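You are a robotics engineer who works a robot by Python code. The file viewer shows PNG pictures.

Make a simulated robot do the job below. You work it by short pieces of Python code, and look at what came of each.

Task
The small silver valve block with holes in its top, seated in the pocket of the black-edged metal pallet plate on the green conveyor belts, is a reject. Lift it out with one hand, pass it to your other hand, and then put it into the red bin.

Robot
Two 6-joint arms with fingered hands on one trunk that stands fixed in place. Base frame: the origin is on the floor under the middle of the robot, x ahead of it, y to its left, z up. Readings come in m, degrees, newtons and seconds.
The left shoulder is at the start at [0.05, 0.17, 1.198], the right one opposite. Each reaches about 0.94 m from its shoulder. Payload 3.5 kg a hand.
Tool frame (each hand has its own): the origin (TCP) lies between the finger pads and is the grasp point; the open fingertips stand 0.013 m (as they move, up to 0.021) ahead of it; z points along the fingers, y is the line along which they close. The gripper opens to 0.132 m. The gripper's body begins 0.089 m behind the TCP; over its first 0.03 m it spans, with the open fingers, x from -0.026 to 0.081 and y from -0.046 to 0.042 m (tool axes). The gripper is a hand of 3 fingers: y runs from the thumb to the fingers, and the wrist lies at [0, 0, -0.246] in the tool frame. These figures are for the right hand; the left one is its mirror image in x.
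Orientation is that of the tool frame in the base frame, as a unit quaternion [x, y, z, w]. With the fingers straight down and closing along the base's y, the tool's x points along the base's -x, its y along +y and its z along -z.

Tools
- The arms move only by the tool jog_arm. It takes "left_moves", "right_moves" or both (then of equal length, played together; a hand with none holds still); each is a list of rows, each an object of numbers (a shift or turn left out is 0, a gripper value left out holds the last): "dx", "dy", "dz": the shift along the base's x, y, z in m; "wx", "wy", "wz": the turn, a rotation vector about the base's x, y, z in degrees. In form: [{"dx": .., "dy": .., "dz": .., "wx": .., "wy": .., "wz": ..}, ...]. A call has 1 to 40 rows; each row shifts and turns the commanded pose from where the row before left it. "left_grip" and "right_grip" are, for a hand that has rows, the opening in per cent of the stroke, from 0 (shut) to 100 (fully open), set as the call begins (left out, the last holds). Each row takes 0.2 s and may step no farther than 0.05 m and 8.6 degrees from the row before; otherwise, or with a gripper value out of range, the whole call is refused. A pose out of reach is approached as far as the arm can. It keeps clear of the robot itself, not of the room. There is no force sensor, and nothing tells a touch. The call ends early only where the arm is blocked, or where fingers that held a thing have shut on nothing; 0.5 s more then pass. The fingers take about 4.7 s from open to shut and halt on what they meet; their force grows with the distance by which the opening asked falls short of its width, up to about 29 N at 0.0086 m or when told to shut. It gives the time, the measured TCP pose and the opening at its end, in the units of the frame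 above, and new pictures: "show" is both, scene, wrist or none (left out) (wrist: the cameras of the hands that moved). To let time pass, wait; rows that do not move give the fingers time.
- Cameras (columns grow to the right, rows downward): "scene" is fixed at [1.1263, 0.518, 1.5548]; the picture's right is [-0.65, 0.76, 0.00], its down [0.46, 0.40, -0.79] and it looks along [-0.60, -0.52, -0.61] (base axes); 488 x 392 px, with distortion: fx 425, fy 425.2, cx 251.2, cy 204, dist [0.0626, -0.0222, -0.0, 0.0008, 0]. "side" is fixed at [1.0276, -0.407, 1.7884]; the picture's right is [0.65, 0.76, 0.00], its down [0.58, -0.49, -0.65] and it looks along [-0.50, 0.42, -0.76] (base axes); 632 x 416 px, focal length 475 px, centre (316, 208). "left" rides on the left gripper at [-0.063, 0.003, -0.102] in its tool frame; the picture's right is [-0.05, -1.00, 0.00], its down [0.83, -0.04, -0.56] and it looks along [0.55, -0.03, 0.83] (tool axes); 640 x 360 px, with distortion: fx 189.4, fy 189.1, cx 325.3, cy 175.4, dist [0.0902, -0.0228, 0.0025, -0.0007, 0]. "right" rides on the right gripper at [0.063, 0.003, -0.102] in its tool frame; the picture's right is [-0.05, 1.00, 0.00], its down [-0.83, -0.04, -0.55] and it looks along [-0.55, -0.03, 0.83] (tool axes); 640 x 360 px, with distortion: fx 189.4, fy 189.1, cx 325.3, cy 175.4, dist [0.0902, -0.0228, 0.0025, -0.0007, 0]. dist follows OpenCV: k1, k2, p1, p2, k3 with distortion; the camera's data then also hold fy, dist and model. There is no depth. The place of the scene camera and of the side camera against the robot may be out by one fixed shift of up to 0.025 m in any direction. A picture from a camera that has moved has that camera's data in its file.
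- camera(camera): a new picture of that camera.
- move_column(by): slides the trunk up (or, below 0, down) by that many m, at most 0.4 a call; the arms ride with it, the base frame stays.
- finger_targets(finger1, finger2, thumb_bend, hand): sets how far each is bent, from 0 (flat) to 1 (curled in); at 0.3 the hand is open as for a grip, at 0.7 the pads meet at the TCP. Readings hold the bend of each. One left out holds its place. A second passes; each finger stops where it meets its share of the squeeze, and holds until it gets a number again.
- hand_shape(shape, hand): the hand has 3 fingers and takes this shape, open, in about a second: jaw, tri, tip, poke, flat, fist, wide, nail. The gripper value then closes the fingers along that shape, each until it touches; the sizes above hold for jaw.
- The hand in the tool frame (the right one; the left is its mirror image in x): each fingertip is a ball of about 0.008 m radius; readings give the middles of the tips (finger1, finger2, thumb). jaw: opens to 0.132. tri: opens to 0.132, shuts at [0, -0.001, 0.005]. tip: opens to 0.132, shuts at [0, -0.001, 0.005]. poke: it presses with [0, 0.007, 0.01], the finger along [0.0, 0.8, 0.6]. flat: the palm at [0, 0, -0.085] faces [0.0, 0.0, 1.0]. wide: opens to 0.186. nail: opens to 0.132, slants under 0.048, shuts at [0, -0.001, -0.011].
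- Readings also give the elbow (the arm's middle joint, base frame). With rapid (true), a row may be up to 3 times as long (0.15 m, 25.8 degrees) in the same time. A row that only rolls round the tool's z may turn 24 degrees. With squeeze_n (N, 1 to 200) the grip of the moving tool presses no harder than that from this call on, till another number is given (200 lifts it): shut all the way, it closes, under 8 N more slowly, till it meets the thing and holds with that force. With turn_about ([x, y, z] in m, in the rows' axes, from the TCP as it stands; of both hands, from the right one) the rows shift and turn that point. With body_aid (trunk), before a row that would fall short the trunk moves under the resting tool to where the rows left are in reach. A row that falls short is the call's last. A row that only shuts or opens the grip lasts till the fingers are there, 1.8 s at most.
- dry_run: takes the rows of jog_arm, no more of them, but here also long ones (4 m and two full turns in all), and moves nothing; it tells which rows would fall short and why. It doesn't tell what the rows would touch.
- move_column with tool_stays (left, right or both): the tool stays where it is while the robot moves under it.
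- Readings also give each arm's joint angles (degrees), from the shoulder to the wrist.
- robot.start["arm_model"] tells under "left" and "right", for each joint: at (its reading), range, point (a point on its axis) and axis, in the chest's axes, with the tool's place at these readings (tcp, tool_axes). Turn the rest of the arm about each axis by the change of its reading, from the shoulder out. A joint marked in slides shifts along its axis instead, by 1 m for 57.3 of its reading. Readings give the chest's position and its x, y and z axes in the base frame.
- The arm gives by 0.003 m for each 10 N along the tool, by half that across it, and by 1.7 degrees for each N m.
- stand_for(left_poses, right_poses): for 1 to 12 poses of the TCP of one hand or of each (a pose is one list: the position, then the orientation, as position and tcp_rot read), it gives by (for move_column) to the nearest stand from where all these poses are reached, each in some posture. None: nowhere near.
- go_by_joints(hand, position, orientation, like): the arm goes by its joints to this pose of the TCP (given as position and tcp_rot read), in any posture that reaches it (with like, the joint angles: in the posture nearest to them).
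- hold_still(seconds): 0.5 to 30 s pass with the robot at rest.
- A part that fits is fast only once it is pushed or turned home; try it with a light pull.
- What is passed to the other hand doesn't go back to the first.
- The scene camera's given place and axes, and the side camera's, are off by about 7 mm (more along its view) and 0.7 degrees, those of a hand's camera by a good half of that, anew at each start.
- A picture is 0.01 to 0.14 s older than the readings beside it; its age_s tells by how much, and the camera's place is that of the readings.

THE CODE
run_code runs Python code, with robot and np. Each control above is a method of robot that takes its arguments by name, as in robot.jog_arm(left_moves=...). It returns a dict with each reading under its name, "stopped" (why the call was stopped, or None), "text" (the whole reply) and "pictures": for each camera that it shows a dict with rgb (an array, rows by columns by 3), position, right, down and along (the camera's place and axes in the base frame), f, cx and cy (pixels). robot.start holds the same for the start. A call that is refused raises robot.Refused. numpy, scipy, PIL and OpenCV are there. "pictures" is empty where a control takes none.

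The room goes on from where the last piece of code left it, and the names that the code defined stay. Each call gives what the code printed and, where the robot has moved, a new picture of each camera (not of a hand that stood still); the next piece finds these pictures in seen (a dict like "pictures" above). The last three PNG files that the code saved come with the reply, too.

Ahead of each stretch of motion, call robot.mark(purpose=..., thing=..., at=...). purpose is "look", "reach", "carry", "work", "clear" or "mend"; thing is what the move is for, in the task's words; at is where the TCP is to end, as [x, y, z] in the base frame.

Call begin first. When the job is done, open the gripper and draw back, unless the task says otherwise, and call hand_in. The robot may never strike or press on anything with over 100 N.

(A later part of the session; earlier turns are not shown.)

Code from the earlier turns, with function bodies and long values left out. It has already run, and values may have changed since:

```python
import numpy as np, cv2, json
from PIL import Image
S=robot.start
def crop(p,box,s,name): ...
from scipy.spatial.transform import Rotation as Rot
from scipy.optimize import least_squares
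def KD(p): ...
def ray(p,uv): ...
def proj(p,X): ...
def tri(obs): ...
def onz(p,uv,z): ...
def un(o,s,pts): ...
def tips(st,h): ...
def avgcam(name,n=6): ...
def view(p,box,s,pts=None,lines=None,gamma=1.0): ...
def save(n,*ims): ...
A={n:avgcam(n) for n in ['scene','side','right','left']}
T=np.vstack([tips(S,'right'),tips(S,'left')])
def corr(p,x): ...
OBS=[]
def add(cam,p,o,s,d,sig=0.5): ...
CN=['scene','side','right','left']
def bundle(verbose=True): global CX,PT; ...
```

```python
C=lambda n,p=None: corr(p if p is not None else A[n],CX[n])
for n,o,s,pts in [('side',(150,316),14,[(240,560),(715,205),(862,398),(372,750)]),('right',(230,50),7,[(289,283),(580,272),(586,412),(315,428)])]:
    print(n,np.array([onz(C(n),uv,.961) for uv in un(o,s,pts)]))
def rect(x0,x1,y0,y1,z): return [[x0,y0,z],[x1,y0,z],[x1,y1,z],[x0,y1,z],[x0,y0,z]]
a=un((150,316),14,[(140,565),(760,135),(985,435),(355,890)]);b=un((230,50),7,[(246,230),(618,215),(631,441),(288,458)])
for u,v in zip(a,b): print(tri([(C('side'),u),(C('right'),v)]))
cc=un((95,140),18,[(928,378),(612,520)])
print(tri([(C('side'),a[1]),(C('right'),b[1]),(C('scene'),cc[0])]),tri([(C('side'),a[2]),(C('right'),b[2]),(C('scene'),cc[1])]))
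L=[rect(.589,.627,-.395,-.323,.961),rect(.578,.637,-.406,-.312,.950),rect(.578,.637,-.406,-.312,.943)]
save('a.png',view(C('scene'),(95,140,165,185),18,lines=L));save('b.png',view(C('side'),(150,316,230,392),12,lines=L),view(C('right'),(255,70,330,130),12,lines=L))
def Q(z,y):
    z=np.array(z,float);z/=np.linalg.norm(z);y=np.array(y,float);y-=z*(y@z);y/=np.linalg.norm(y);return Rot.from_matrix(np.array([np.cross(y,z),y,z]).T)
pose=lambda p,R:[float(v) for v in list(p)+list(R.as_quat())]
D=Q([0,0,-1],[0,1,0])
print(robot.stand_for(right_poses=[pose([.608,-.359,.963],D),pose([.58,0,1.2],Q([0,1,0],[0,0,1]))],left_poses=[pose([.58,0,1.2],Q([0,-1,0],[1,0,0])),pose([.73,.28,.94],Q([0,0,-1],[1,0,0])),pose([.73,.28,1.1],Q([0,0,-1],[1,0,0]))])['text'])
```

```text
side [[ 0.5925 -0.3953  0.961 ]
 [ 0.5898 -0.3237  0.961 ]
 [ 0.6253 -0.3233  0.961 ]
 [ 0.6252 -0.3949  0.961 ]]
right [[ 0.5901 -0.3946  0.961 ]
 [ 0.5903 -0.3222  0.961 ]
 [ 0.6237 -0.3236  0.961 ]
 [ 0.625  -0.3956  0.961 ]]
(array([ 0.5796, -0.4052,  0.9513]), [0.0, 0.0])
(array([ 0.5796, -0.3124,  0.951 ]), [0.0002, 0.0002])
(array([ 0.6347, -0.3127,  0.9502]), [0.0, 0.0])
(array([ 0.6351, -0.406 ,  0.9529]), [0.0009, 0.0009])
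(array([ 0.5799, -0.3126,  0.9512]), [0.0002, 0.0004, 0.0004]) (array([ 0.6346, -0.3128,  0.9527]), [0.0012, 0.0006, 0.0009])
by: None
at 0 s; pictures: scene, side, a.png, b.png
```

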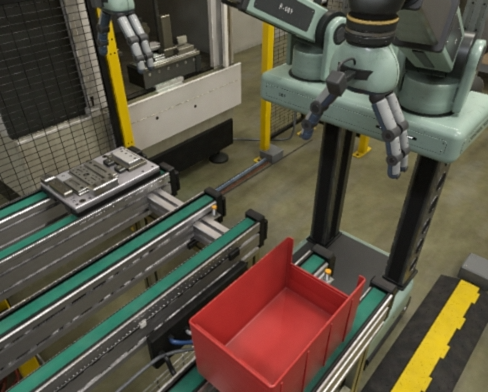

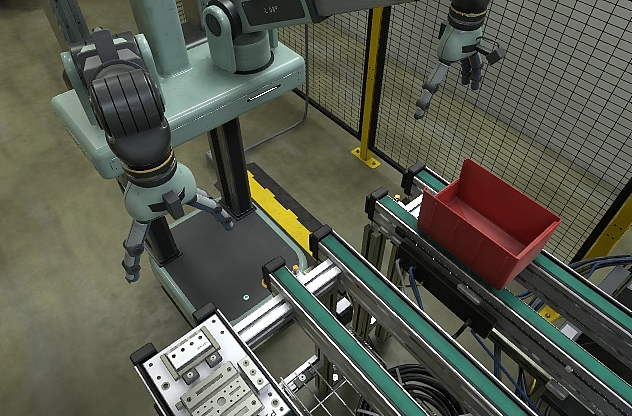

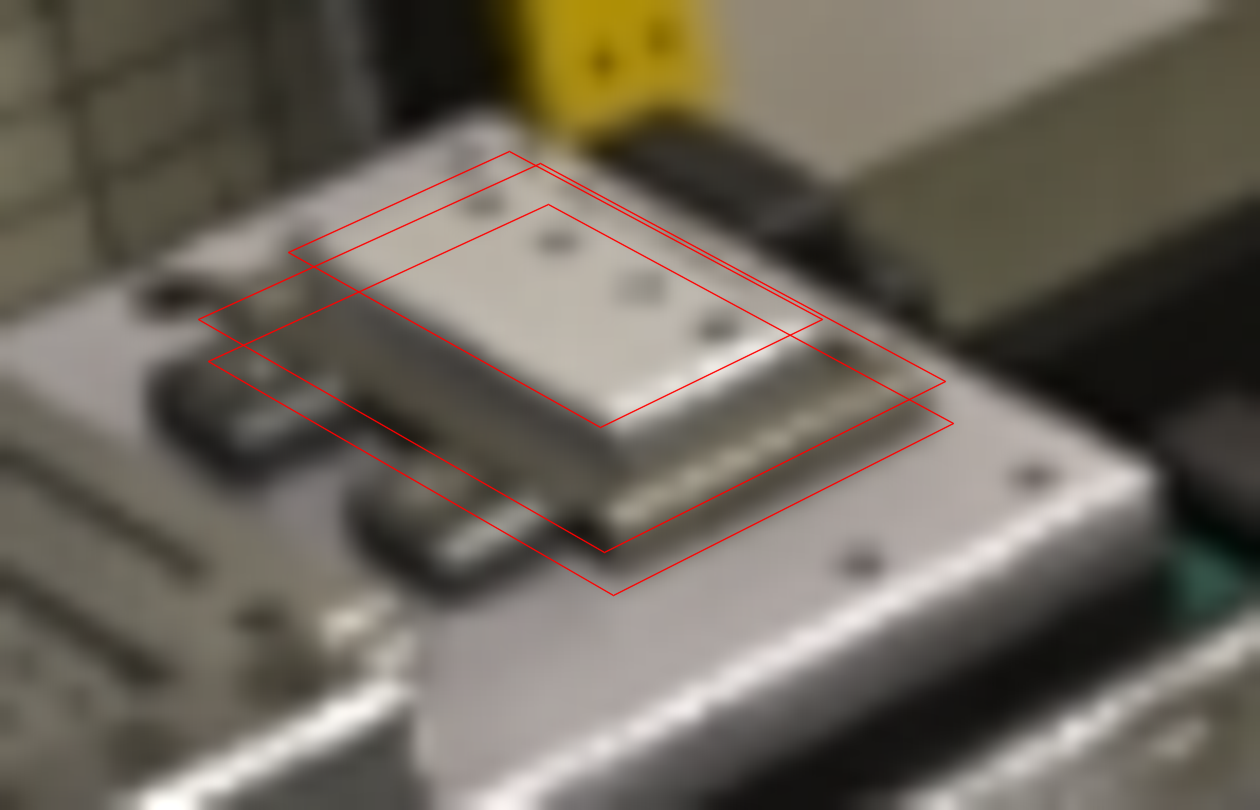

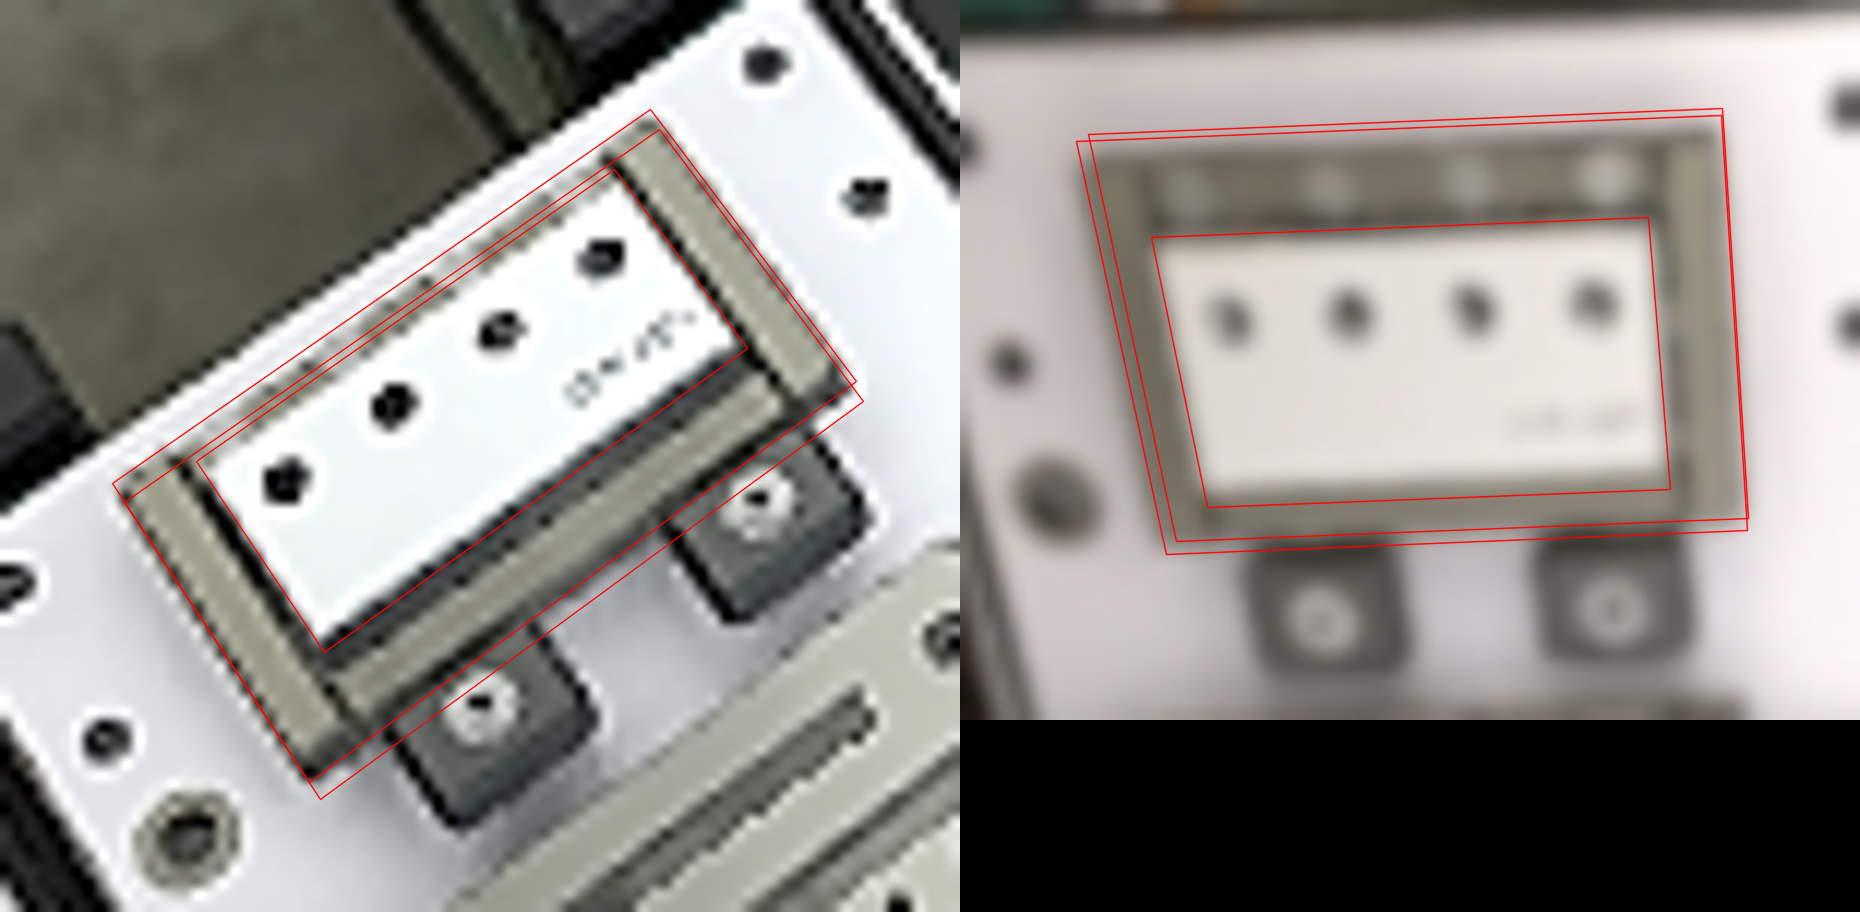

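```python
from scipy.spatial.transform import Slerp
from scipy.interpolate import BSpline
def cur(st,h): return np.array(st[h+'_position']),Rot.from_quat(st[h+'_tcp_rot'])
def ease(n,a=.3):
    t=np.linspace(0,1,1001); v=np.minimum(1,np.minimum(t,1-t)/a); v=.5-.5*np.cos(np.pi*v)+.08; s=np.r_[0,np.cumsum(v[1:]+v[:-1])]; return np.interp(np.linspace(0,1,n+1),t,s/s[-1])
def bez(pts,s):
    from math import comb
    pts=np.array(pts,float);k=len(pts)-1
    return sum(comb(k,i)*((1-s)**(k-i)*s**i)[:,None]*pts[i] for i in range(k+1))
def torows(ps,Rs):
    rows=[]
    for i in range(1,len(ps)):
        d=ps[i]-ps[i-1];w=(Rs[i]*Rs[i-1].inv()).as_rotvec(degrees=True)
        rows.append(dict(zip(['dx','dy','dz','wx','wy','wz'],map(float,np.r_[d,w]))))
    return rows
def path(pts,R0,R1,n,r0=0.,r1=1.,a=.3):
    s=ease(n,a); u=np.clip((s-r0)/(r1-r0),0,1)
    return torows(bez(pts,s),Slerp([0,1],Rot.concatenate([R0,R1]))(u))
def mx(rows): 
    a=np.array([[r.get(k,0) for k in ['dx','dy','dz','wx','wy','wz']] for r in rows]);return np.linalg.norm(a[:,:3],axis=1).max(),np.linalg.norm(a[:,3:],axis=1).max()
pr,Rr=cur(S,'right');pl,Rl=cur(S,'left')
RH=Q([0,1,0],[0,0,1]); t=np.radians(10)
LB=Q([np.sin(t),0,-np.cos(t)],[0,1,0]); LH0=Q([0,-1,0],[1,0,0]); LH=LH0*(D.inv()*LB); print(LH.as_matrix())
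rr=torows(np.array([pr,[.6075,-.359,1.02],[.6075,-.359,.972],[.6075,-.359,1.01],[.58,-.05,1.16],[.58,-.05,1.16],[.58,-.15,1.16],[.58,-.15,1.16],[.58,-.15,1.16]]),[Rr,D,D,D,RH,RH,RH,RH,RH])
ll=torows(np.array([pl,pl,pl,pl,[.58,.04,1.15],[.58,-.019,1.158],[.58,-.019,1.158],[.74,.265,1.11],[.755,.265,.94]]),[Rl,Rl,Rl,Rl,LH,LH,LH,LB,LB])
print(robot.dry_run(right_moves=rr,left_moves=ll)['text'])
```

```text
[[ 0.      1.      0.    ]
 [-0.1736  0.     -0.9848]
 [-0.9848  0.      0.1736]]
every row is in reach
left fingertips at the last pose, as now bent (base frame): [[0.767, 0.339, 0.939], [0.744, 0.339, 0.935], [0.755, 0.19, 0.938]]
right fingertips at the last pose, as now bent (base frame): [[0.568, -0.145, 1.235], [0.592, -0.145, 1.235], [0.58, -0.146, 1.086]]
at 0 s; pictures: scene, side
```

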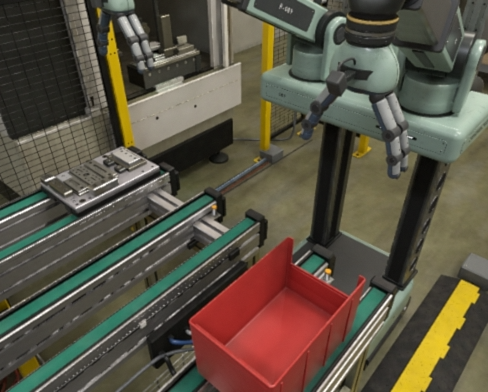

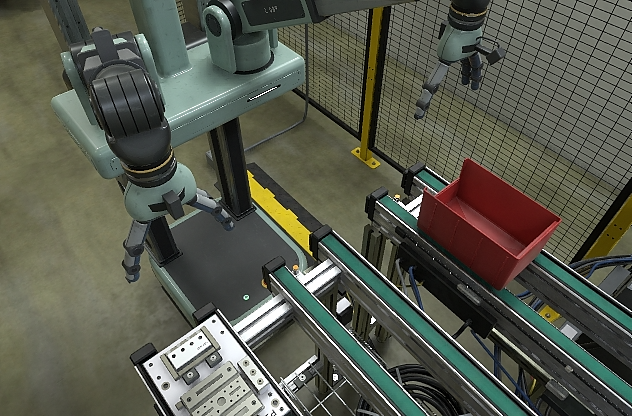

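```python
robot.mark(purpose='reach',thing='small silver valve block',at=[.6075,-.359,.972])
rows=path([pr,[.6075,-.359,1.11],[.6075,-.359,1.005]],Rr,D,10);print(mx(rows))
st=robot.jog_arm(right_moves=rows,right_grip=64);print(st['text'])
S1=st;A1={n:avgcam(n) for n in ['scene','side','right']};T1=tips(st,'right');print(T1)
L=[rect(.590,.625,-.395,-.323,.961),rect(.5797,.635,-.4055,-.3126,.951)]
save('a.png',view(C('right',A1['right']),(190,90,460,290),6,T1,L))
save('b.png',view(C('scene',A1['scene']),(85,110,175,190),10,T1,L),view(C('side',A1['side']),(140,300,240,392),9,T1,L))
```

```text
(np.float64(0.0318368132879697), np.float64(0.06541898183291418))
clock: 3.0
left_position: [0.6183, 0.2587, 1.2197]
left_tcp_rot: [0.0, 1.0, 0.0, 0.0]
left_width: 0.1321
left_shape: jaw
left_bend: [0.3, 0.3, 0.3]
left_fingertips: [[-0.0118, 0.0746, 0.0051], [0.0122, 0.0739, 0.0052], [-0.0001, -0.0752, 0.0032]]
left_joint angles: [8.9, 115.2, 0.0, 12.3, 0.0, -115.2, 81.1]
left_elbow: [0.5292, 0.2439, 1.4259]
right_position: [0.6082, -0.3589, 1.0057]
right_tcp_rot: [0.0, 1.0, -0.001, 0.002]
right_width: 0.0826
right_shape: jaw
right_bend: [0.45, 0.45, 0.45]
right_fingertips: [[0.012, 0.0499, 0.0047], [-0.0111, 0.0497, 0.0051], [-0.0004, -0.0506, 0.0035]]
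right_joint angles: [18.8, 95.3, 0.0, 9.8, 0.1, -95.1, -108.8]
right_elbow: [0.5155, -0.3269, 1.2433]
right joints allow a turn about the tool's z of: [280.0, -60.0]
trunk travel left (down, up): [-0.683, 0.027]
chest position: [0.0008, 0.0001, 1.1967]
chest axes: [[1.0, 0.0, -0.0003], [0.0, 1.0, 0.0001], [0.0003, -0.0001, 1.0]]
[[ 0.5962 -0.309   1.0009]
 [ 0.6193 -0.3092  1.0005]
 [ 0.6086 -0.4095  1.0023]]
at 3 s; pictures: scene, right, side, a.png, b.png
```

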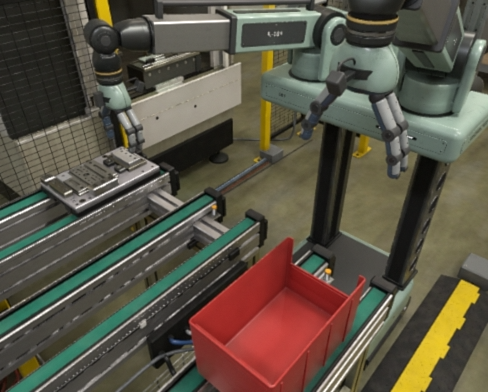

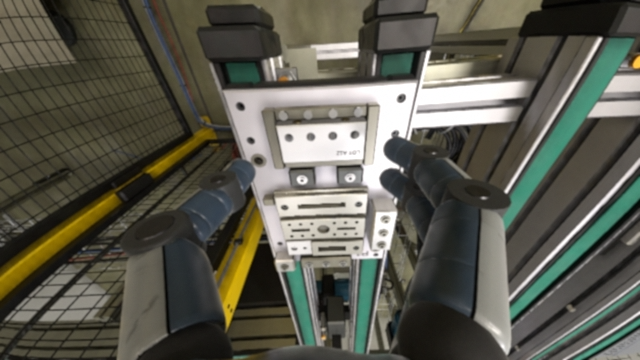

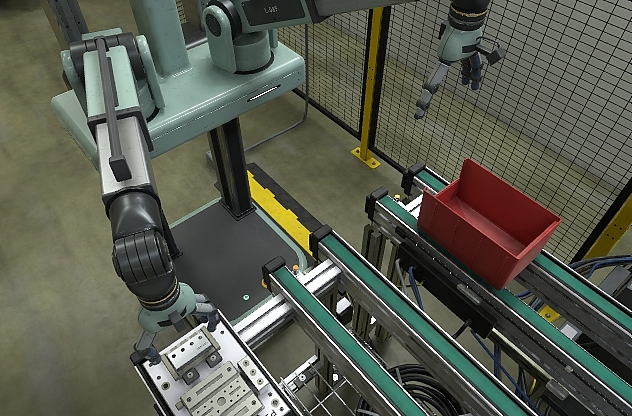

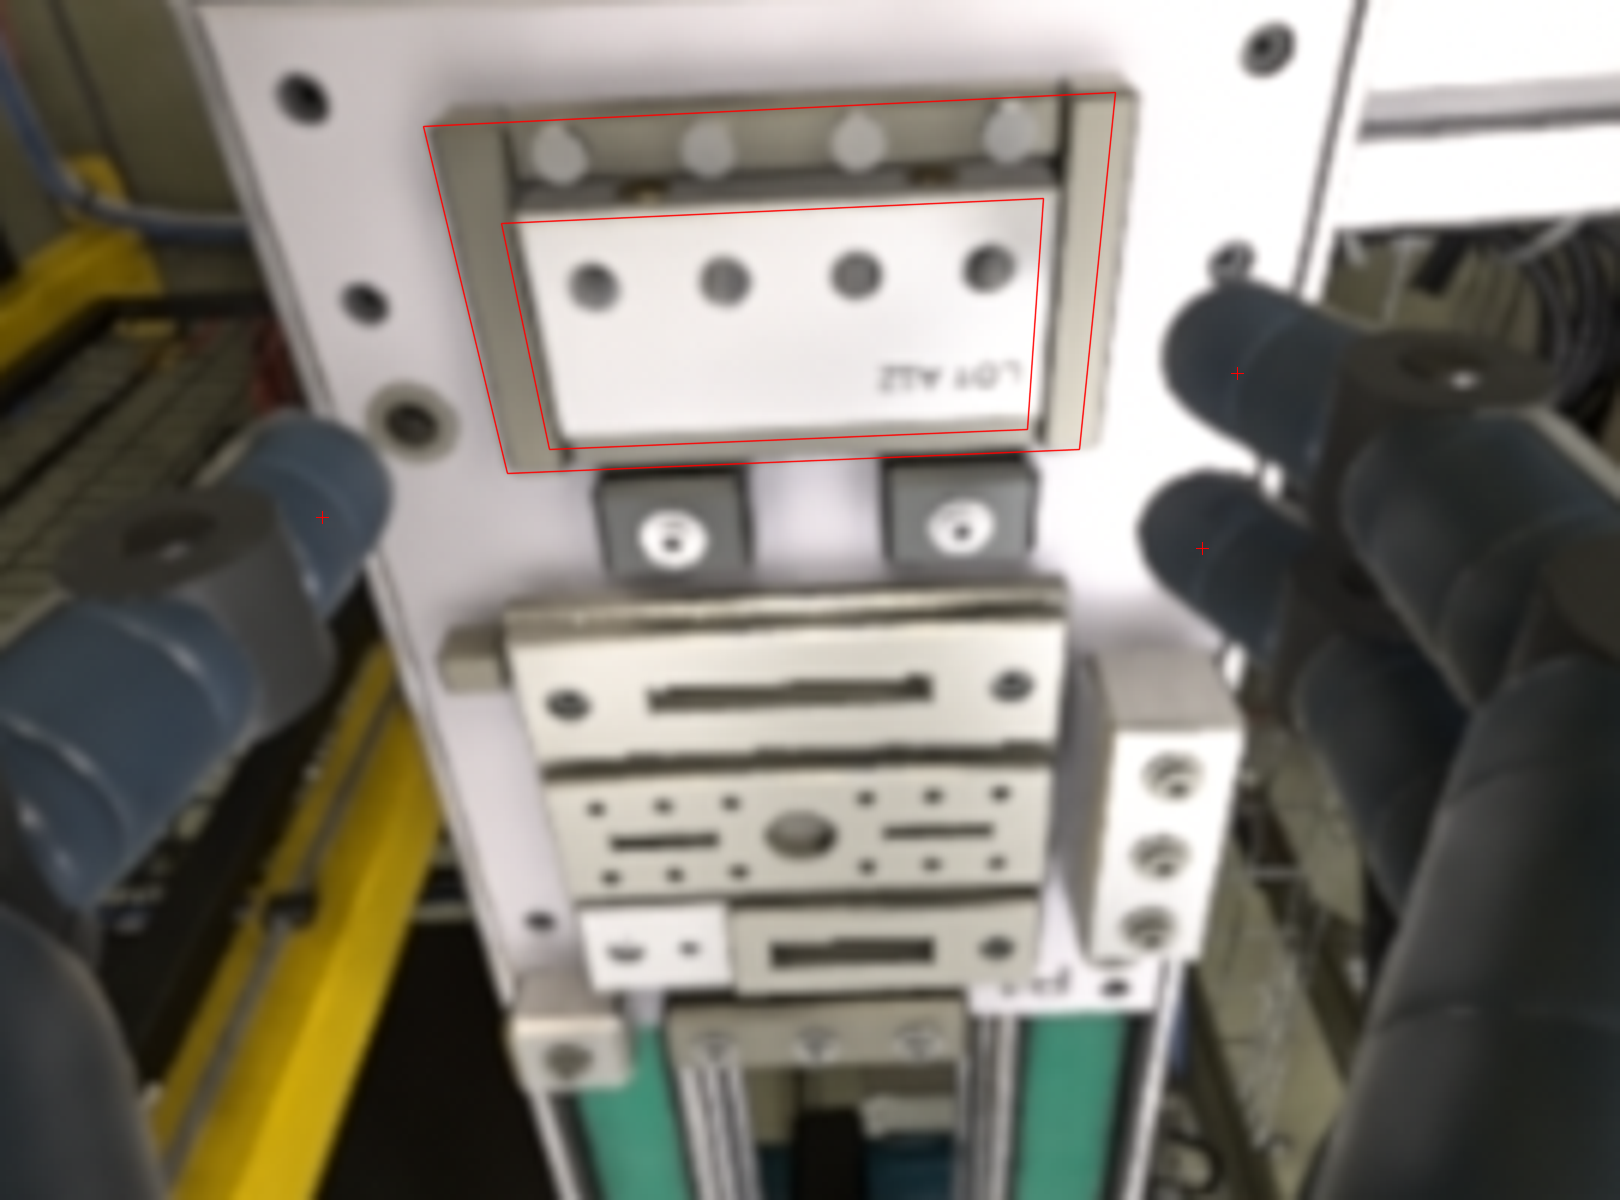

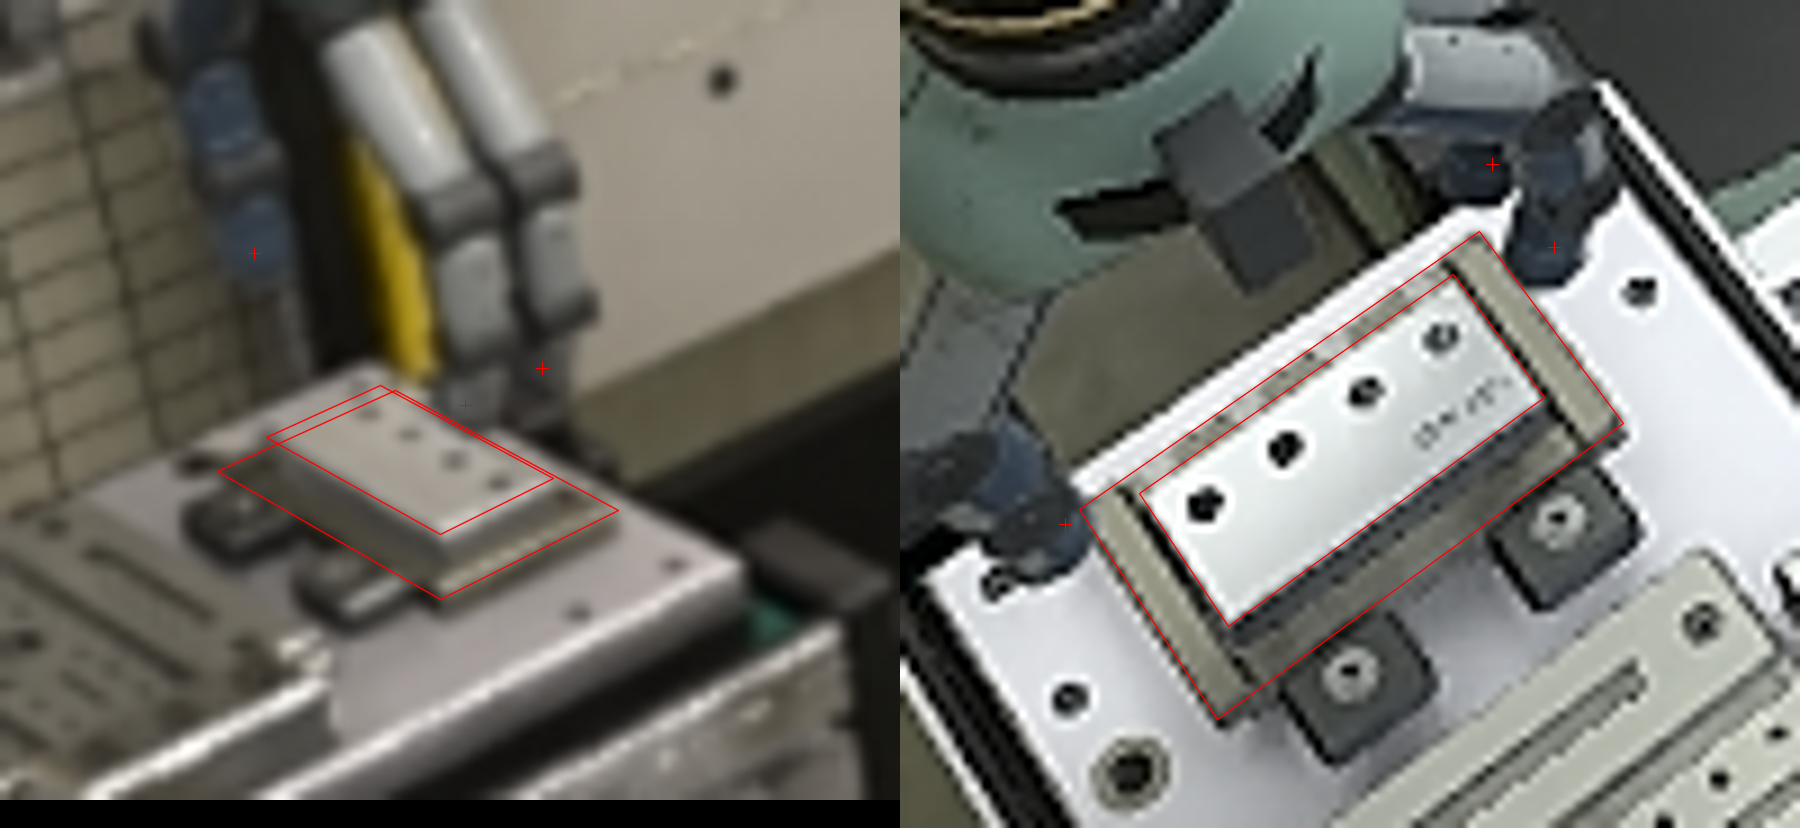

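```python
add('right',A1['right'],(190,90),6,[(T1[2],(313,492)),(T1[0],(1240,357)),(T1[1],(1206,535))],.8)
add('side',A1['side'],(140,300),9,[(T1[2],(147,543)),(T1[1],(643,252)),(T1[0],(577,172))],.6)
add('scene',A1['scene'],(85,110),10,[(T1[2],(254,255)),(T1[1],(468,405))],.8)
add('right',A1['right'],(190,90),6,list(zip('h1 h2 h3 h4 p1 p2 p3 p4 p5 s1 s2 f0 f1 f2 b1 b2 b3'.split(),[(594,286),(724,281),(856,275),(989,269),(1268,49),(1231,263),(303,99),(365,304),(411,423),(673,538),(962,526),(801,835),(568,705),(1012,686),(1173,776),(1160,856),(1149,928)])),.4)
bundle()
cr=C('right',A1['right']);zt=np.mean([PT['h%d'%i][2] for i in (1,2,3,4)])
print(np.array([onz(cr,uv,zt) for uv in un((190,90),6,[(516,213),(1058,189),(1042,415),(562,436)])]))
rim=un((190,90),6,[(440,112),(1135,80),(1100,447),(520,470)])
for i in range(4): print(tri([(C('side'),a[i]),(C('right'),b[i]),(cr,rim[i])]+([(C('scene'),cc[i-1])] if i in(1,2) else [])))
def ball(p,c,r=.008):
    v=c-p['position'];v/=np.linalg.norm(v);e=np.cross(v,[.3,.5,.1]);e/=np.linalg.norm(e);f=np.cross(v,e);t=np.linspace(0,2*np.pi,33)[:,None];return c+r*(e*np.cos(t)+f*np.sin(t))
save('a.png',view(cr,(215,90,425,205),8,T1,[ball(cr,c) for c in T1],gamma=.8))
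```

```text
rms 0.5315900390877184
scene [-0.0109  0.0117  0.0304] [ 0.179   0.3689 -0.0639]
side [-0.0074  0.0158  0.0104] [-0.3756  0.116   0.1282]
right [ 0.004  -0.0011 -0.0032] [0.2524 0.6086 0.1304]
left [-0.0036 -0.0044  0.0032] [-0.029  -0.4483  0.3994]
Bfl [0.8906 0.3383 1.0389] [0.0021 0.0017 0.0029]
Bfr [0.8893 0.1935 1.0386] [0.0019 0.0019 0.0026]
Bnl [0.6597 0.3374 1.039 ] [0.0016 0.0016 0.0027]
Bnr [0.6599 0.1946 1.0388] [0.0016 0.0016 0.0028]
Fnl [0.6662 0.3332 0.9196] [0.0024 0.0032 0.0064]
Fnr [0.6665 0.2003 0.9218] [0.0022 0.0025 0.005 ]
b1 [ 0.6957 -0.2943  0.9664] [0.0008 0.0006 0.0009]
b2 [ 0.7165 -0.2944  0.9666] [0.0008 0.0006 0.0009]
b3 [ 0.7373 -0.2943  0.9666] [0.0009 0.0007 0.0009]
f0 [ 0.7189 -0.3617  0.9568] [0.0008 0.0006 0.0008]
f1 [ 0.6815 -0.4016  0.9571] [0.0007 0.0006 0.0009]
f2 [ 0.6817 -0.3218  0.9569] [0.0008 0.0005 0.0009]
h1 [ 0.6004 -0.3835  0.9619] [0.0006 0.0005 0.0011]
h2 [ 0.6004 -0.3657  0.9623] [0.0006 0.0004 0.0011]
h3 [ 0.6004 -0.3476  0.9622] [0.0006 0.0004 0.0011]
h4 [ 0.6005 -0.3296  0.9625] [0.0005 0.0004 0.0011]
led [ 0.2091 -0.048   0.267 ] [0.009  0.0043 0.0162]
o1 [0.5691 0.2323 0.9105] [0.004  0.0025 0.0066]
o2 [ 0.57   -0.0827  0.9116] [0.0025 0.0022 0.0034]
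p1 [ 0.5789 -0.2905  0.944 ] [0.0005 0.0005 0.0011]
p2 [ 0.609  -0.2906  0.9444] [0.0006 0.0005 0.001 ]
p3 [ 0.5788 -0.4221  0.9447] [0.0006 0.0007 0.0015]
p4 [ 0.6089 -0.4224  0.9442] [0.0007 0.0006 0.0013]
p5 [ 0.6297 -0.4205  0.9444] [0.0007 0.0006 0.0012]
s1 [ 0.6459 -0.3786  0.9574] [0.0007 0.0005 0.0011]
s2 [ 0.6461 -0.3315  0.9576] [0.0007 0.0005 0.0011]
big right [ 0.5848 -0.2296  1.2142] [ 1.4322 -2.273 ]
big right [ 0.6086 -0.4095  1.0023] [0.3967 3.0752]
[[ 0.5898 -0.392   0.9622]
 [ 0.5902 -0.3211  0.9622]
 [ 0.6236 -0.3209  0.9622]
 [ 0.6234 -0.3919  0.9622]]
(array([ 0.5796, -0.4021,  0.952 ]), [0.0001, 0.0004, 0.0003])
(array([ 0.5799, -0.3102,  0.9526]), [0.0001, 0.0002, 0.0003, 0.0004])
(array([ 0.6345, -0.3102,  0.9541]), [0.0013, 0.0005, 0.0005, 0.0008])
(array([ 0.6347, -0.4028,  0.9531]), [0.0006, 0.0013, 0.0008])
at 3 s; pictures: a.png
```

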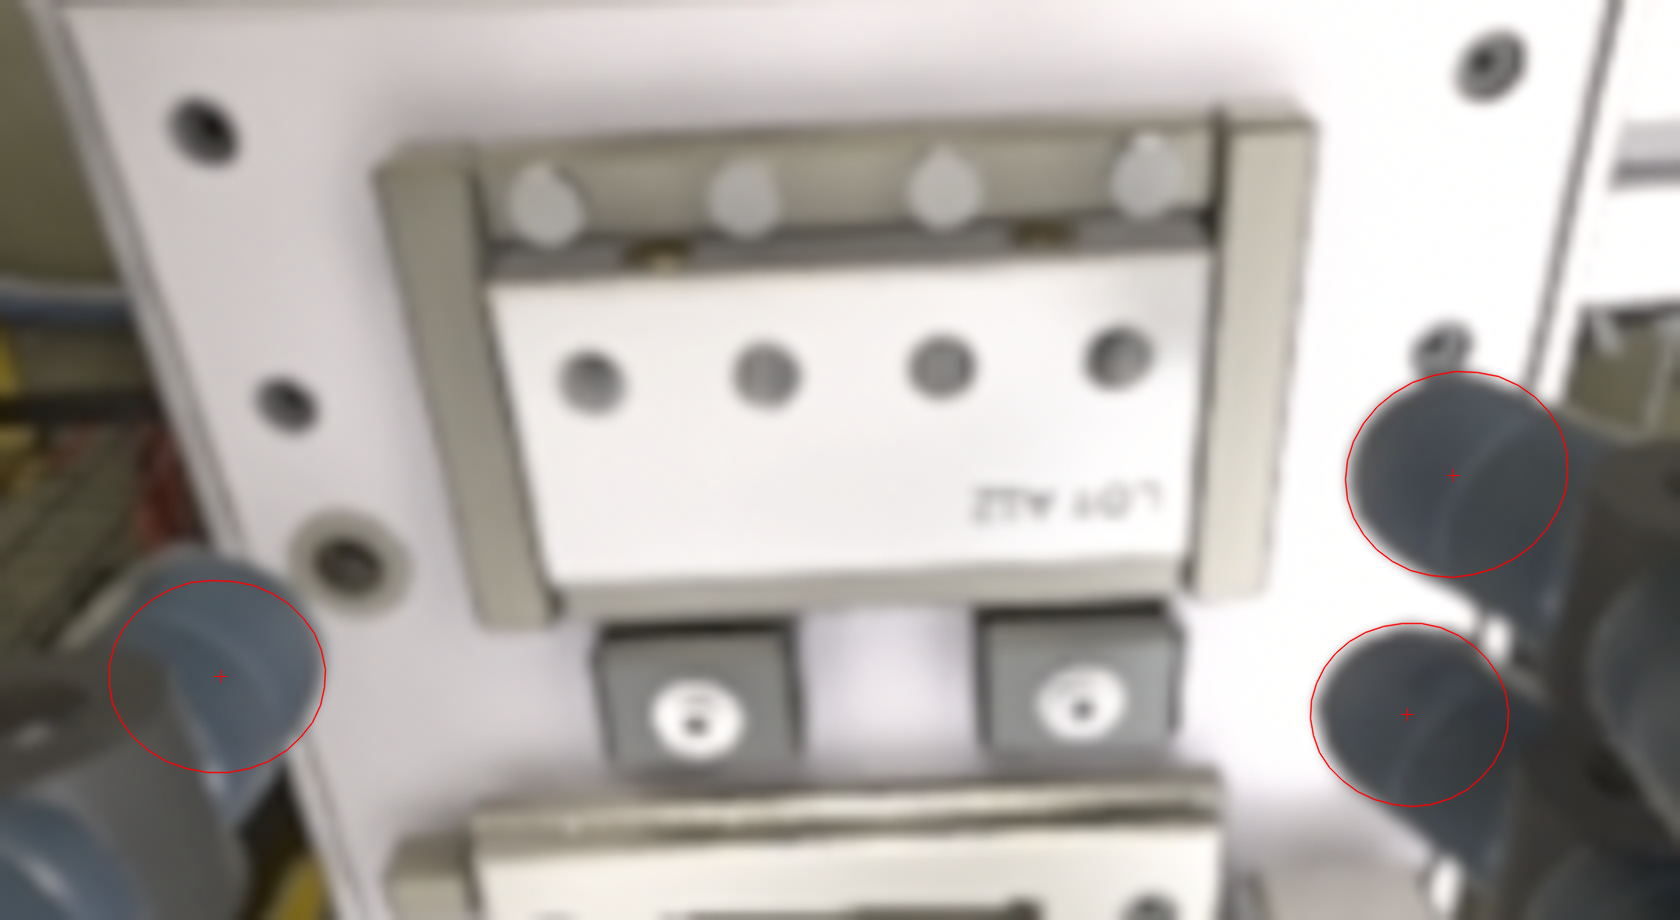

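```python
p0,R0=cur(st,'right');G=np.array([.607,-.3565,.9647])
robot.mark(purpose='reach',thing='small silver valve block',at=G.tolist())
st=robot.jog_arm(right_moves=path([p0,[G[0],G[1],.99],G],D,D,6,a=.45))
def rep(st,hs=('right',)):
    print('t',st['clock'],'stopped',st['stopped'])
    for h in hs: print(h,*[st[h+'_'+k] for k in ['position','tcp_rot','width','fingertips','joint angles']],'\n',tips(st,h))
rep(st)
S2=st;A2={n:avgcam(n) for n in ['scene','side','right']};T2=tips(st,'right')
L=[rect(.590,.624,-.392,-.321,.9622),rect(.5797,.6346,-.4025,-.3102,.9523)]
cr=C('right',A2['right'])
save('a.png',view(cr,(200,90,440,240),7,T2,L+[ball(cr,c) for c in T2],gamma=.8))
save('b.png',view(C('scene',A2['scene']),(85,120,175,190),12,T2,gamma=.8),view(C('side',A2['side']),(140,300,240,392),8,T2,gamma=.8))
```

```text
t 4.5 stopped None
right [0.6067, -0.3564, 0.9644] [0.0, 1.0, -0.001, 0.002] 0.0822 [[0.012, 0.0499, 0.0047], [-0.0111, 0.0497, 0.0051], [-0.0004, -0.0506, 0.0035]] [18.6, 91.5, 0.0, 9.5, 0.1, -91.3, -108.6] 
 [[ 0.5947 -0.3065  0.9596]
 [ 0.6178 -0.3067  0.9592]
 [ 0.6071 -0.407   0.961 ]]
at 4 s; pictures: scene, right, side, a.png, b.png
```

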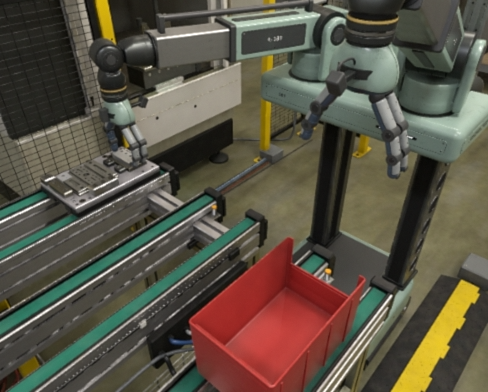

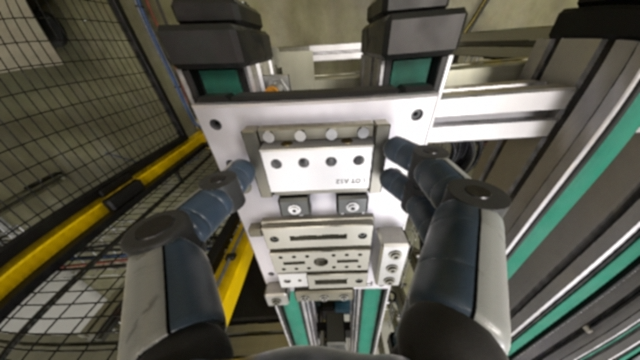

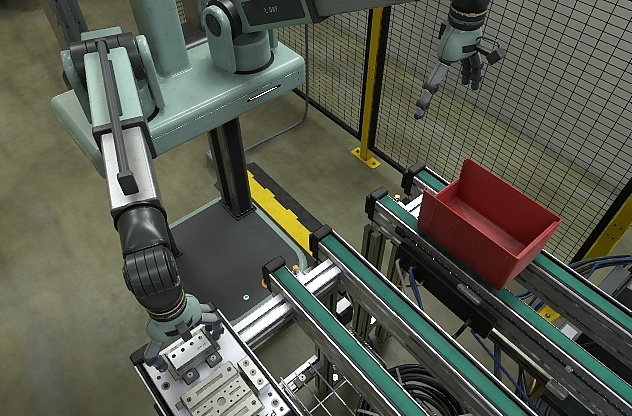

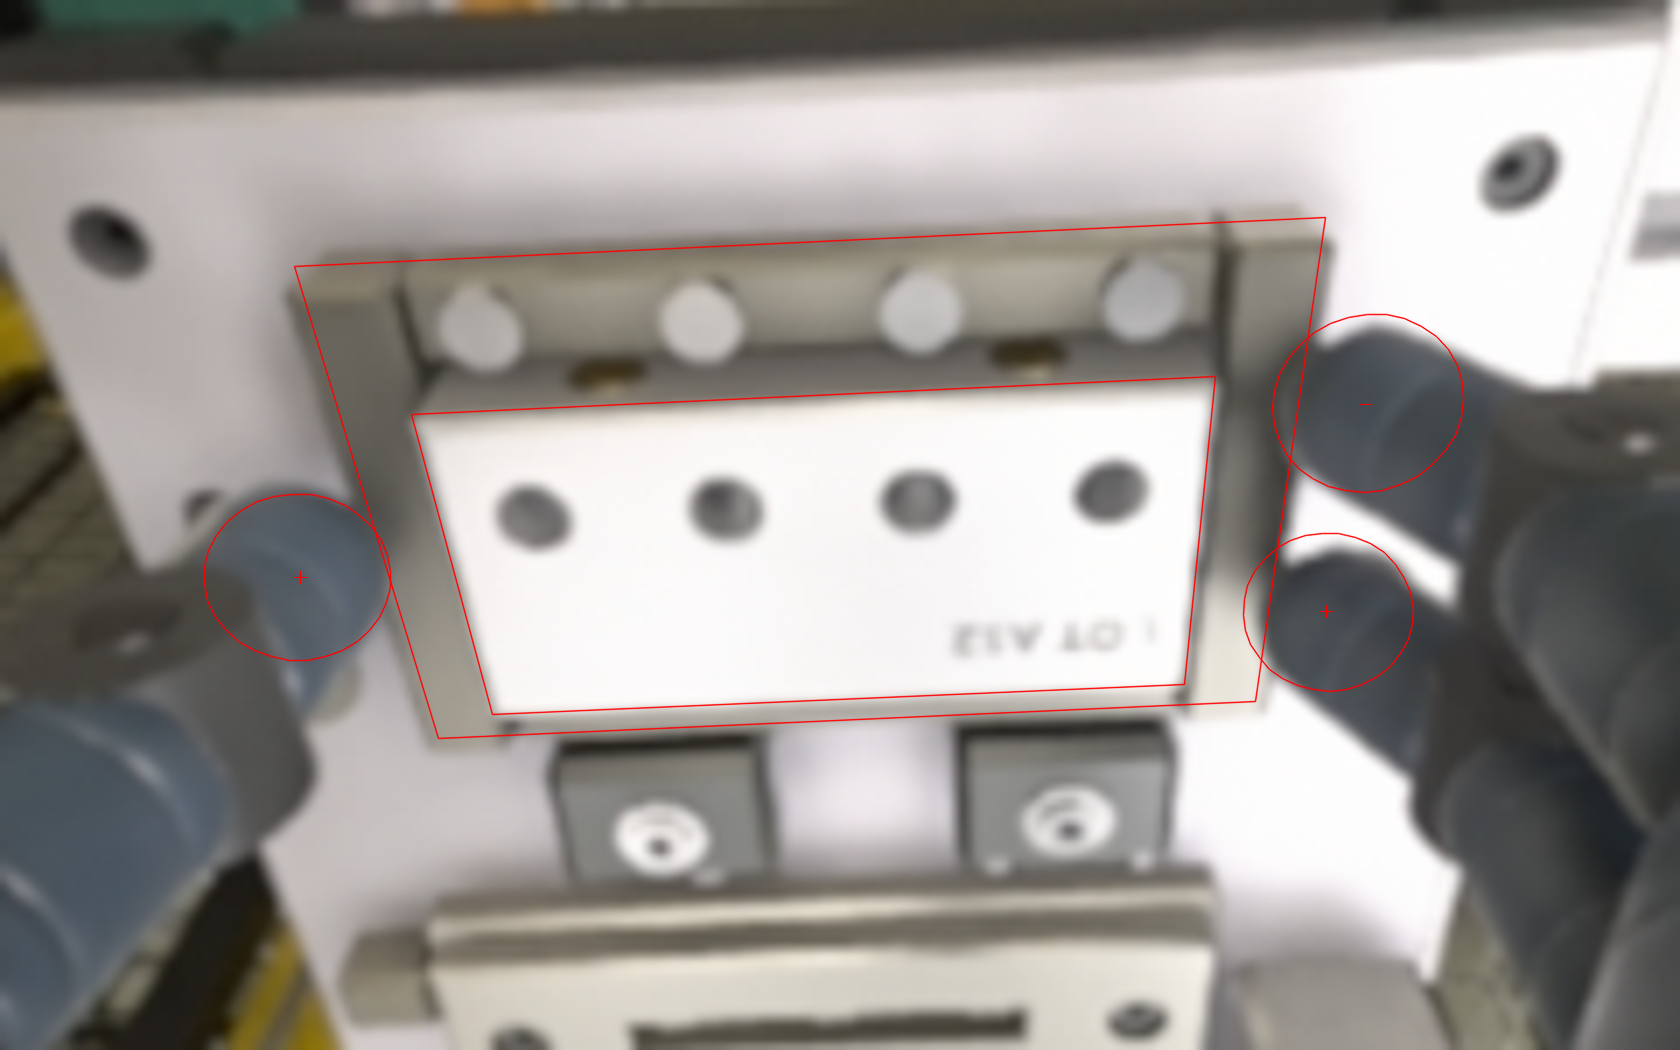

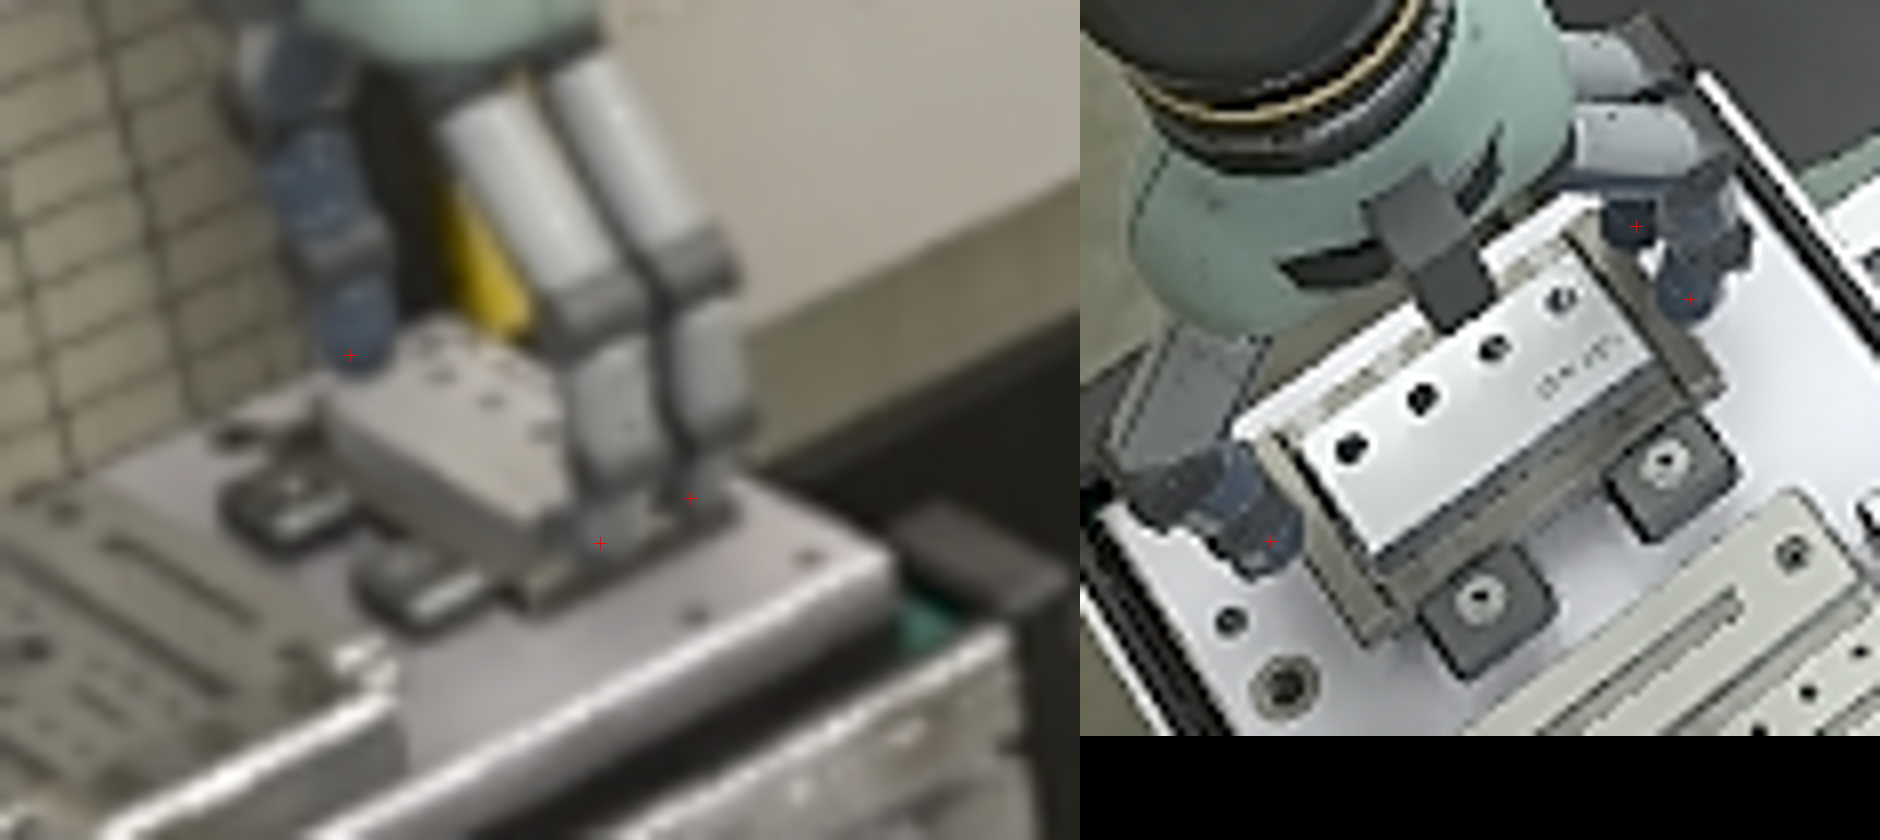

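```python
for s_,a_ in[(S,A),(S1,A1),(S2,A2)]:
    p_,R_=cur(s_,'right');print(R_.inv().apply(a_['right']['position']-p_),R_.inv().apply(a_['right']['along']),a_['right']['position'])
add('right',A2['right'],(200,90),7,list(zip('h1 h2 h3 h4 p1 p3 s1 s2'.split(),[(534,517),(726,510),(918,501),(1111,491),(1520,173),(110,242),(661,838),(1069,822)])),.7)
bundle(False)
for k in 'h1 h2 h3 h4 p1 p2 p3 p4'.split(): print(k,PT[k])
# pose of this view from the known points, then the tips in that frame
ob=OBS[-8:]
f=lambda x:np.r_[np.concatenate([proj(corr(A2['right'],CX['right']+x),PT[o[2]])[0]-o[3] for o in ob])/.3,x[3:]/np.radians(.1)]
x=least_squares(f,np.zeros(6),x_scale=.001).x;cr=corr(A2['right'],CX['right']+x);print(cr['position']-C('right',A2['right'])['position'],cr['position']-C('right',A1['right'])['position'])
c1=C('right',A1['right'])
print(tri([(cr,un((200,90),7,[(1334,240)])[0]),(c1,un((215,90),8,[(1318,124)])[0]),(C('side'),a[1]),(C('scene'),cc[0])]))
print(tri([(cr,un((200,90),7,[(290,296)])[0]),(c1,un((215,90),8,[(374,175)])[0]),(C('side'),a[0])]))
```

```text
[ 0.0624  0.0019 -0.1029] [-0.5533 -0.028   0.8325] [ 0.5338 -0.3021  1.3216]
[ 0.0641  0.0024 -0.1024] [-0.5539 -0.0262  0.8322] [ 0.5437 -0.3563  1.1078]
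[ 0.0638  0.0027 -0.1045] [-0.5538 -0.0253  0.8323] [ 0.5425 -0.3535  1.0686]
rms 0.5521235006365527
scene [-0.011   0.0118  0.0303] [ 0.1876  0.3702 -0.0552]
side [-0.0082  0.0162  0.0106] [-0.3602  0.1671  0.1365]
right [ 0.0041 -0.0013 -0.0031] [0.186  0.5637 0.2332]
left [-0.0036 -0.0043  0.0032] [-0.0127 -0.4465  0.4033]
big right [ 0.5848 -0.2296  1.2142] [ 1.4367 -2.3302]
big right [ 0.6086 -0.4095  1.0023] [0.3281 3.4185]
h1 [ 0.6004 -0.3833  0.9621]
h2 [ 0.6004 -0.3655  0.9626]
h3 [ 0.6005 -0.3475  0.9625]
h4 [ 0.6005 -0.3296  0.9627]
p1 [ 0.5792 -0.2905  0.9444]
p2 [ 0.6091 -0.2906  0.9445]
p3 [ 0.5788 -0.4219  0.9447]
p4 [ 0.6088 -0.4223  0.9441]
[-0.0004 -0.0001  0.    ] [-0.0016  0.0027 -0.0392]
(array([ 0.5809, -0.3098,  0.9537]), [0.0002, 0.0002, 0.0005, 0.0003])
(array([ 0.5809, -0.4024,  0.955 ]), [0.0001, 0.0003, 0.0004])
at 4 s; pictures: none, as the robot has not moved
```

```python
save('a.png',view(cr,(232,115,292,205),11,gamma=.8),view(cr,(350,110,410,200),11,gamma=.8))
d=np.abs(A2['right']['rgb'].astype(int)-A1['right']['rgb']).sum(2)
g=lambda p:cv2.cvtColor(p['rgb'],cv2.COLOR_RGB2GRAY).astype(np.float32)
for box in [(130,215,185,245),(205,175,235,200),(452,185,495,205),(420,146,445,160)]:
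    x0,y0,x1,y1=box;W=np.eye(2,3,dtype=np.float32)
    try: print(box,cv2.findTransformECC(g(A1['right'])[y0:y1,x0:x1],g(A2['right'])[y0:y1,x0:x1],W,cv2.MOTION_TRANSLATION)[1][:,2])
    except Exception as e: print('x')
def vert(p,lo,hi,z0):
    B=onz(p,lo,z0);o,v=ray(p,hi);t=((B-o)[:2]@v[:2])/(v[:2]@v[:2]);return B,o+t*v
print(vert(cr,*un((200,90),7,[(1299,207),(1334,240)]),.9444));print(vert(cr,*un((200,90),7,[(325,252),(290,296)]),.9444))
def fk(h,q):
    m=S['arm_model'][h];p=np.array(m['tcp']);R=Rot.from_matrix(np.array(m['tool_axes']).T)
    for i in range(6,-1,-1):
        d=q[i]-m['at'][i];ax=np.array(m['axis'][i])
        if m['slides'][i]: p=p+ax*d/57.3
        elif ax.any(): r=Rot.from_rotvec(ax*np.radians(d));p=r.apply(p-m['point'][i])+m['point'][i];R=r*R
    return p+S['chest position'],R
for s_ in (S,S1,S2): print(fk('right',s_['right_joint angles'])[0],s_['right_position'])
cs=C('scene')
save('b.png',*[view(cs,(118,150,152,178),26,lines=[rect(.590,.625,-.392,-.321,.9624),rect(.5805,.6346,-.4025,-.3102,z),rect(.5805,.6346,-.4025,-.3102,.9444)]) for z in (.9524,.9544)])
```

```text
(130, 215, 185, 245) [-0.2318  0.2662]
(205, 175, 235, 200) [-0.1225  0.0299]
(452, 185, 495, 205) [ 0.0902 -0.0022]
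(420, 146, 445, 160) [0.4992 0.1228]
(array([ 0.5809, -0.3102,  0.9444]), array([ 0.5807, -0.3099,  0.9547]))
(array([ 0.5806, -0.4028,  0.9444]), array([ 0.581 , -0.4025,  0.9549]))
[ 0.5974 -0.3042  1.2202] [0.597, -0.3042, 1.2192]
[ 0.6087 -0.3594  1.0058] [0.6082, -0.3589, 1.0057]
[ 0.6067 -0.3565  0.9665] [0.6067, -0.3564, 0.9644]
at 4 s; pictures: a.png, b.png
```

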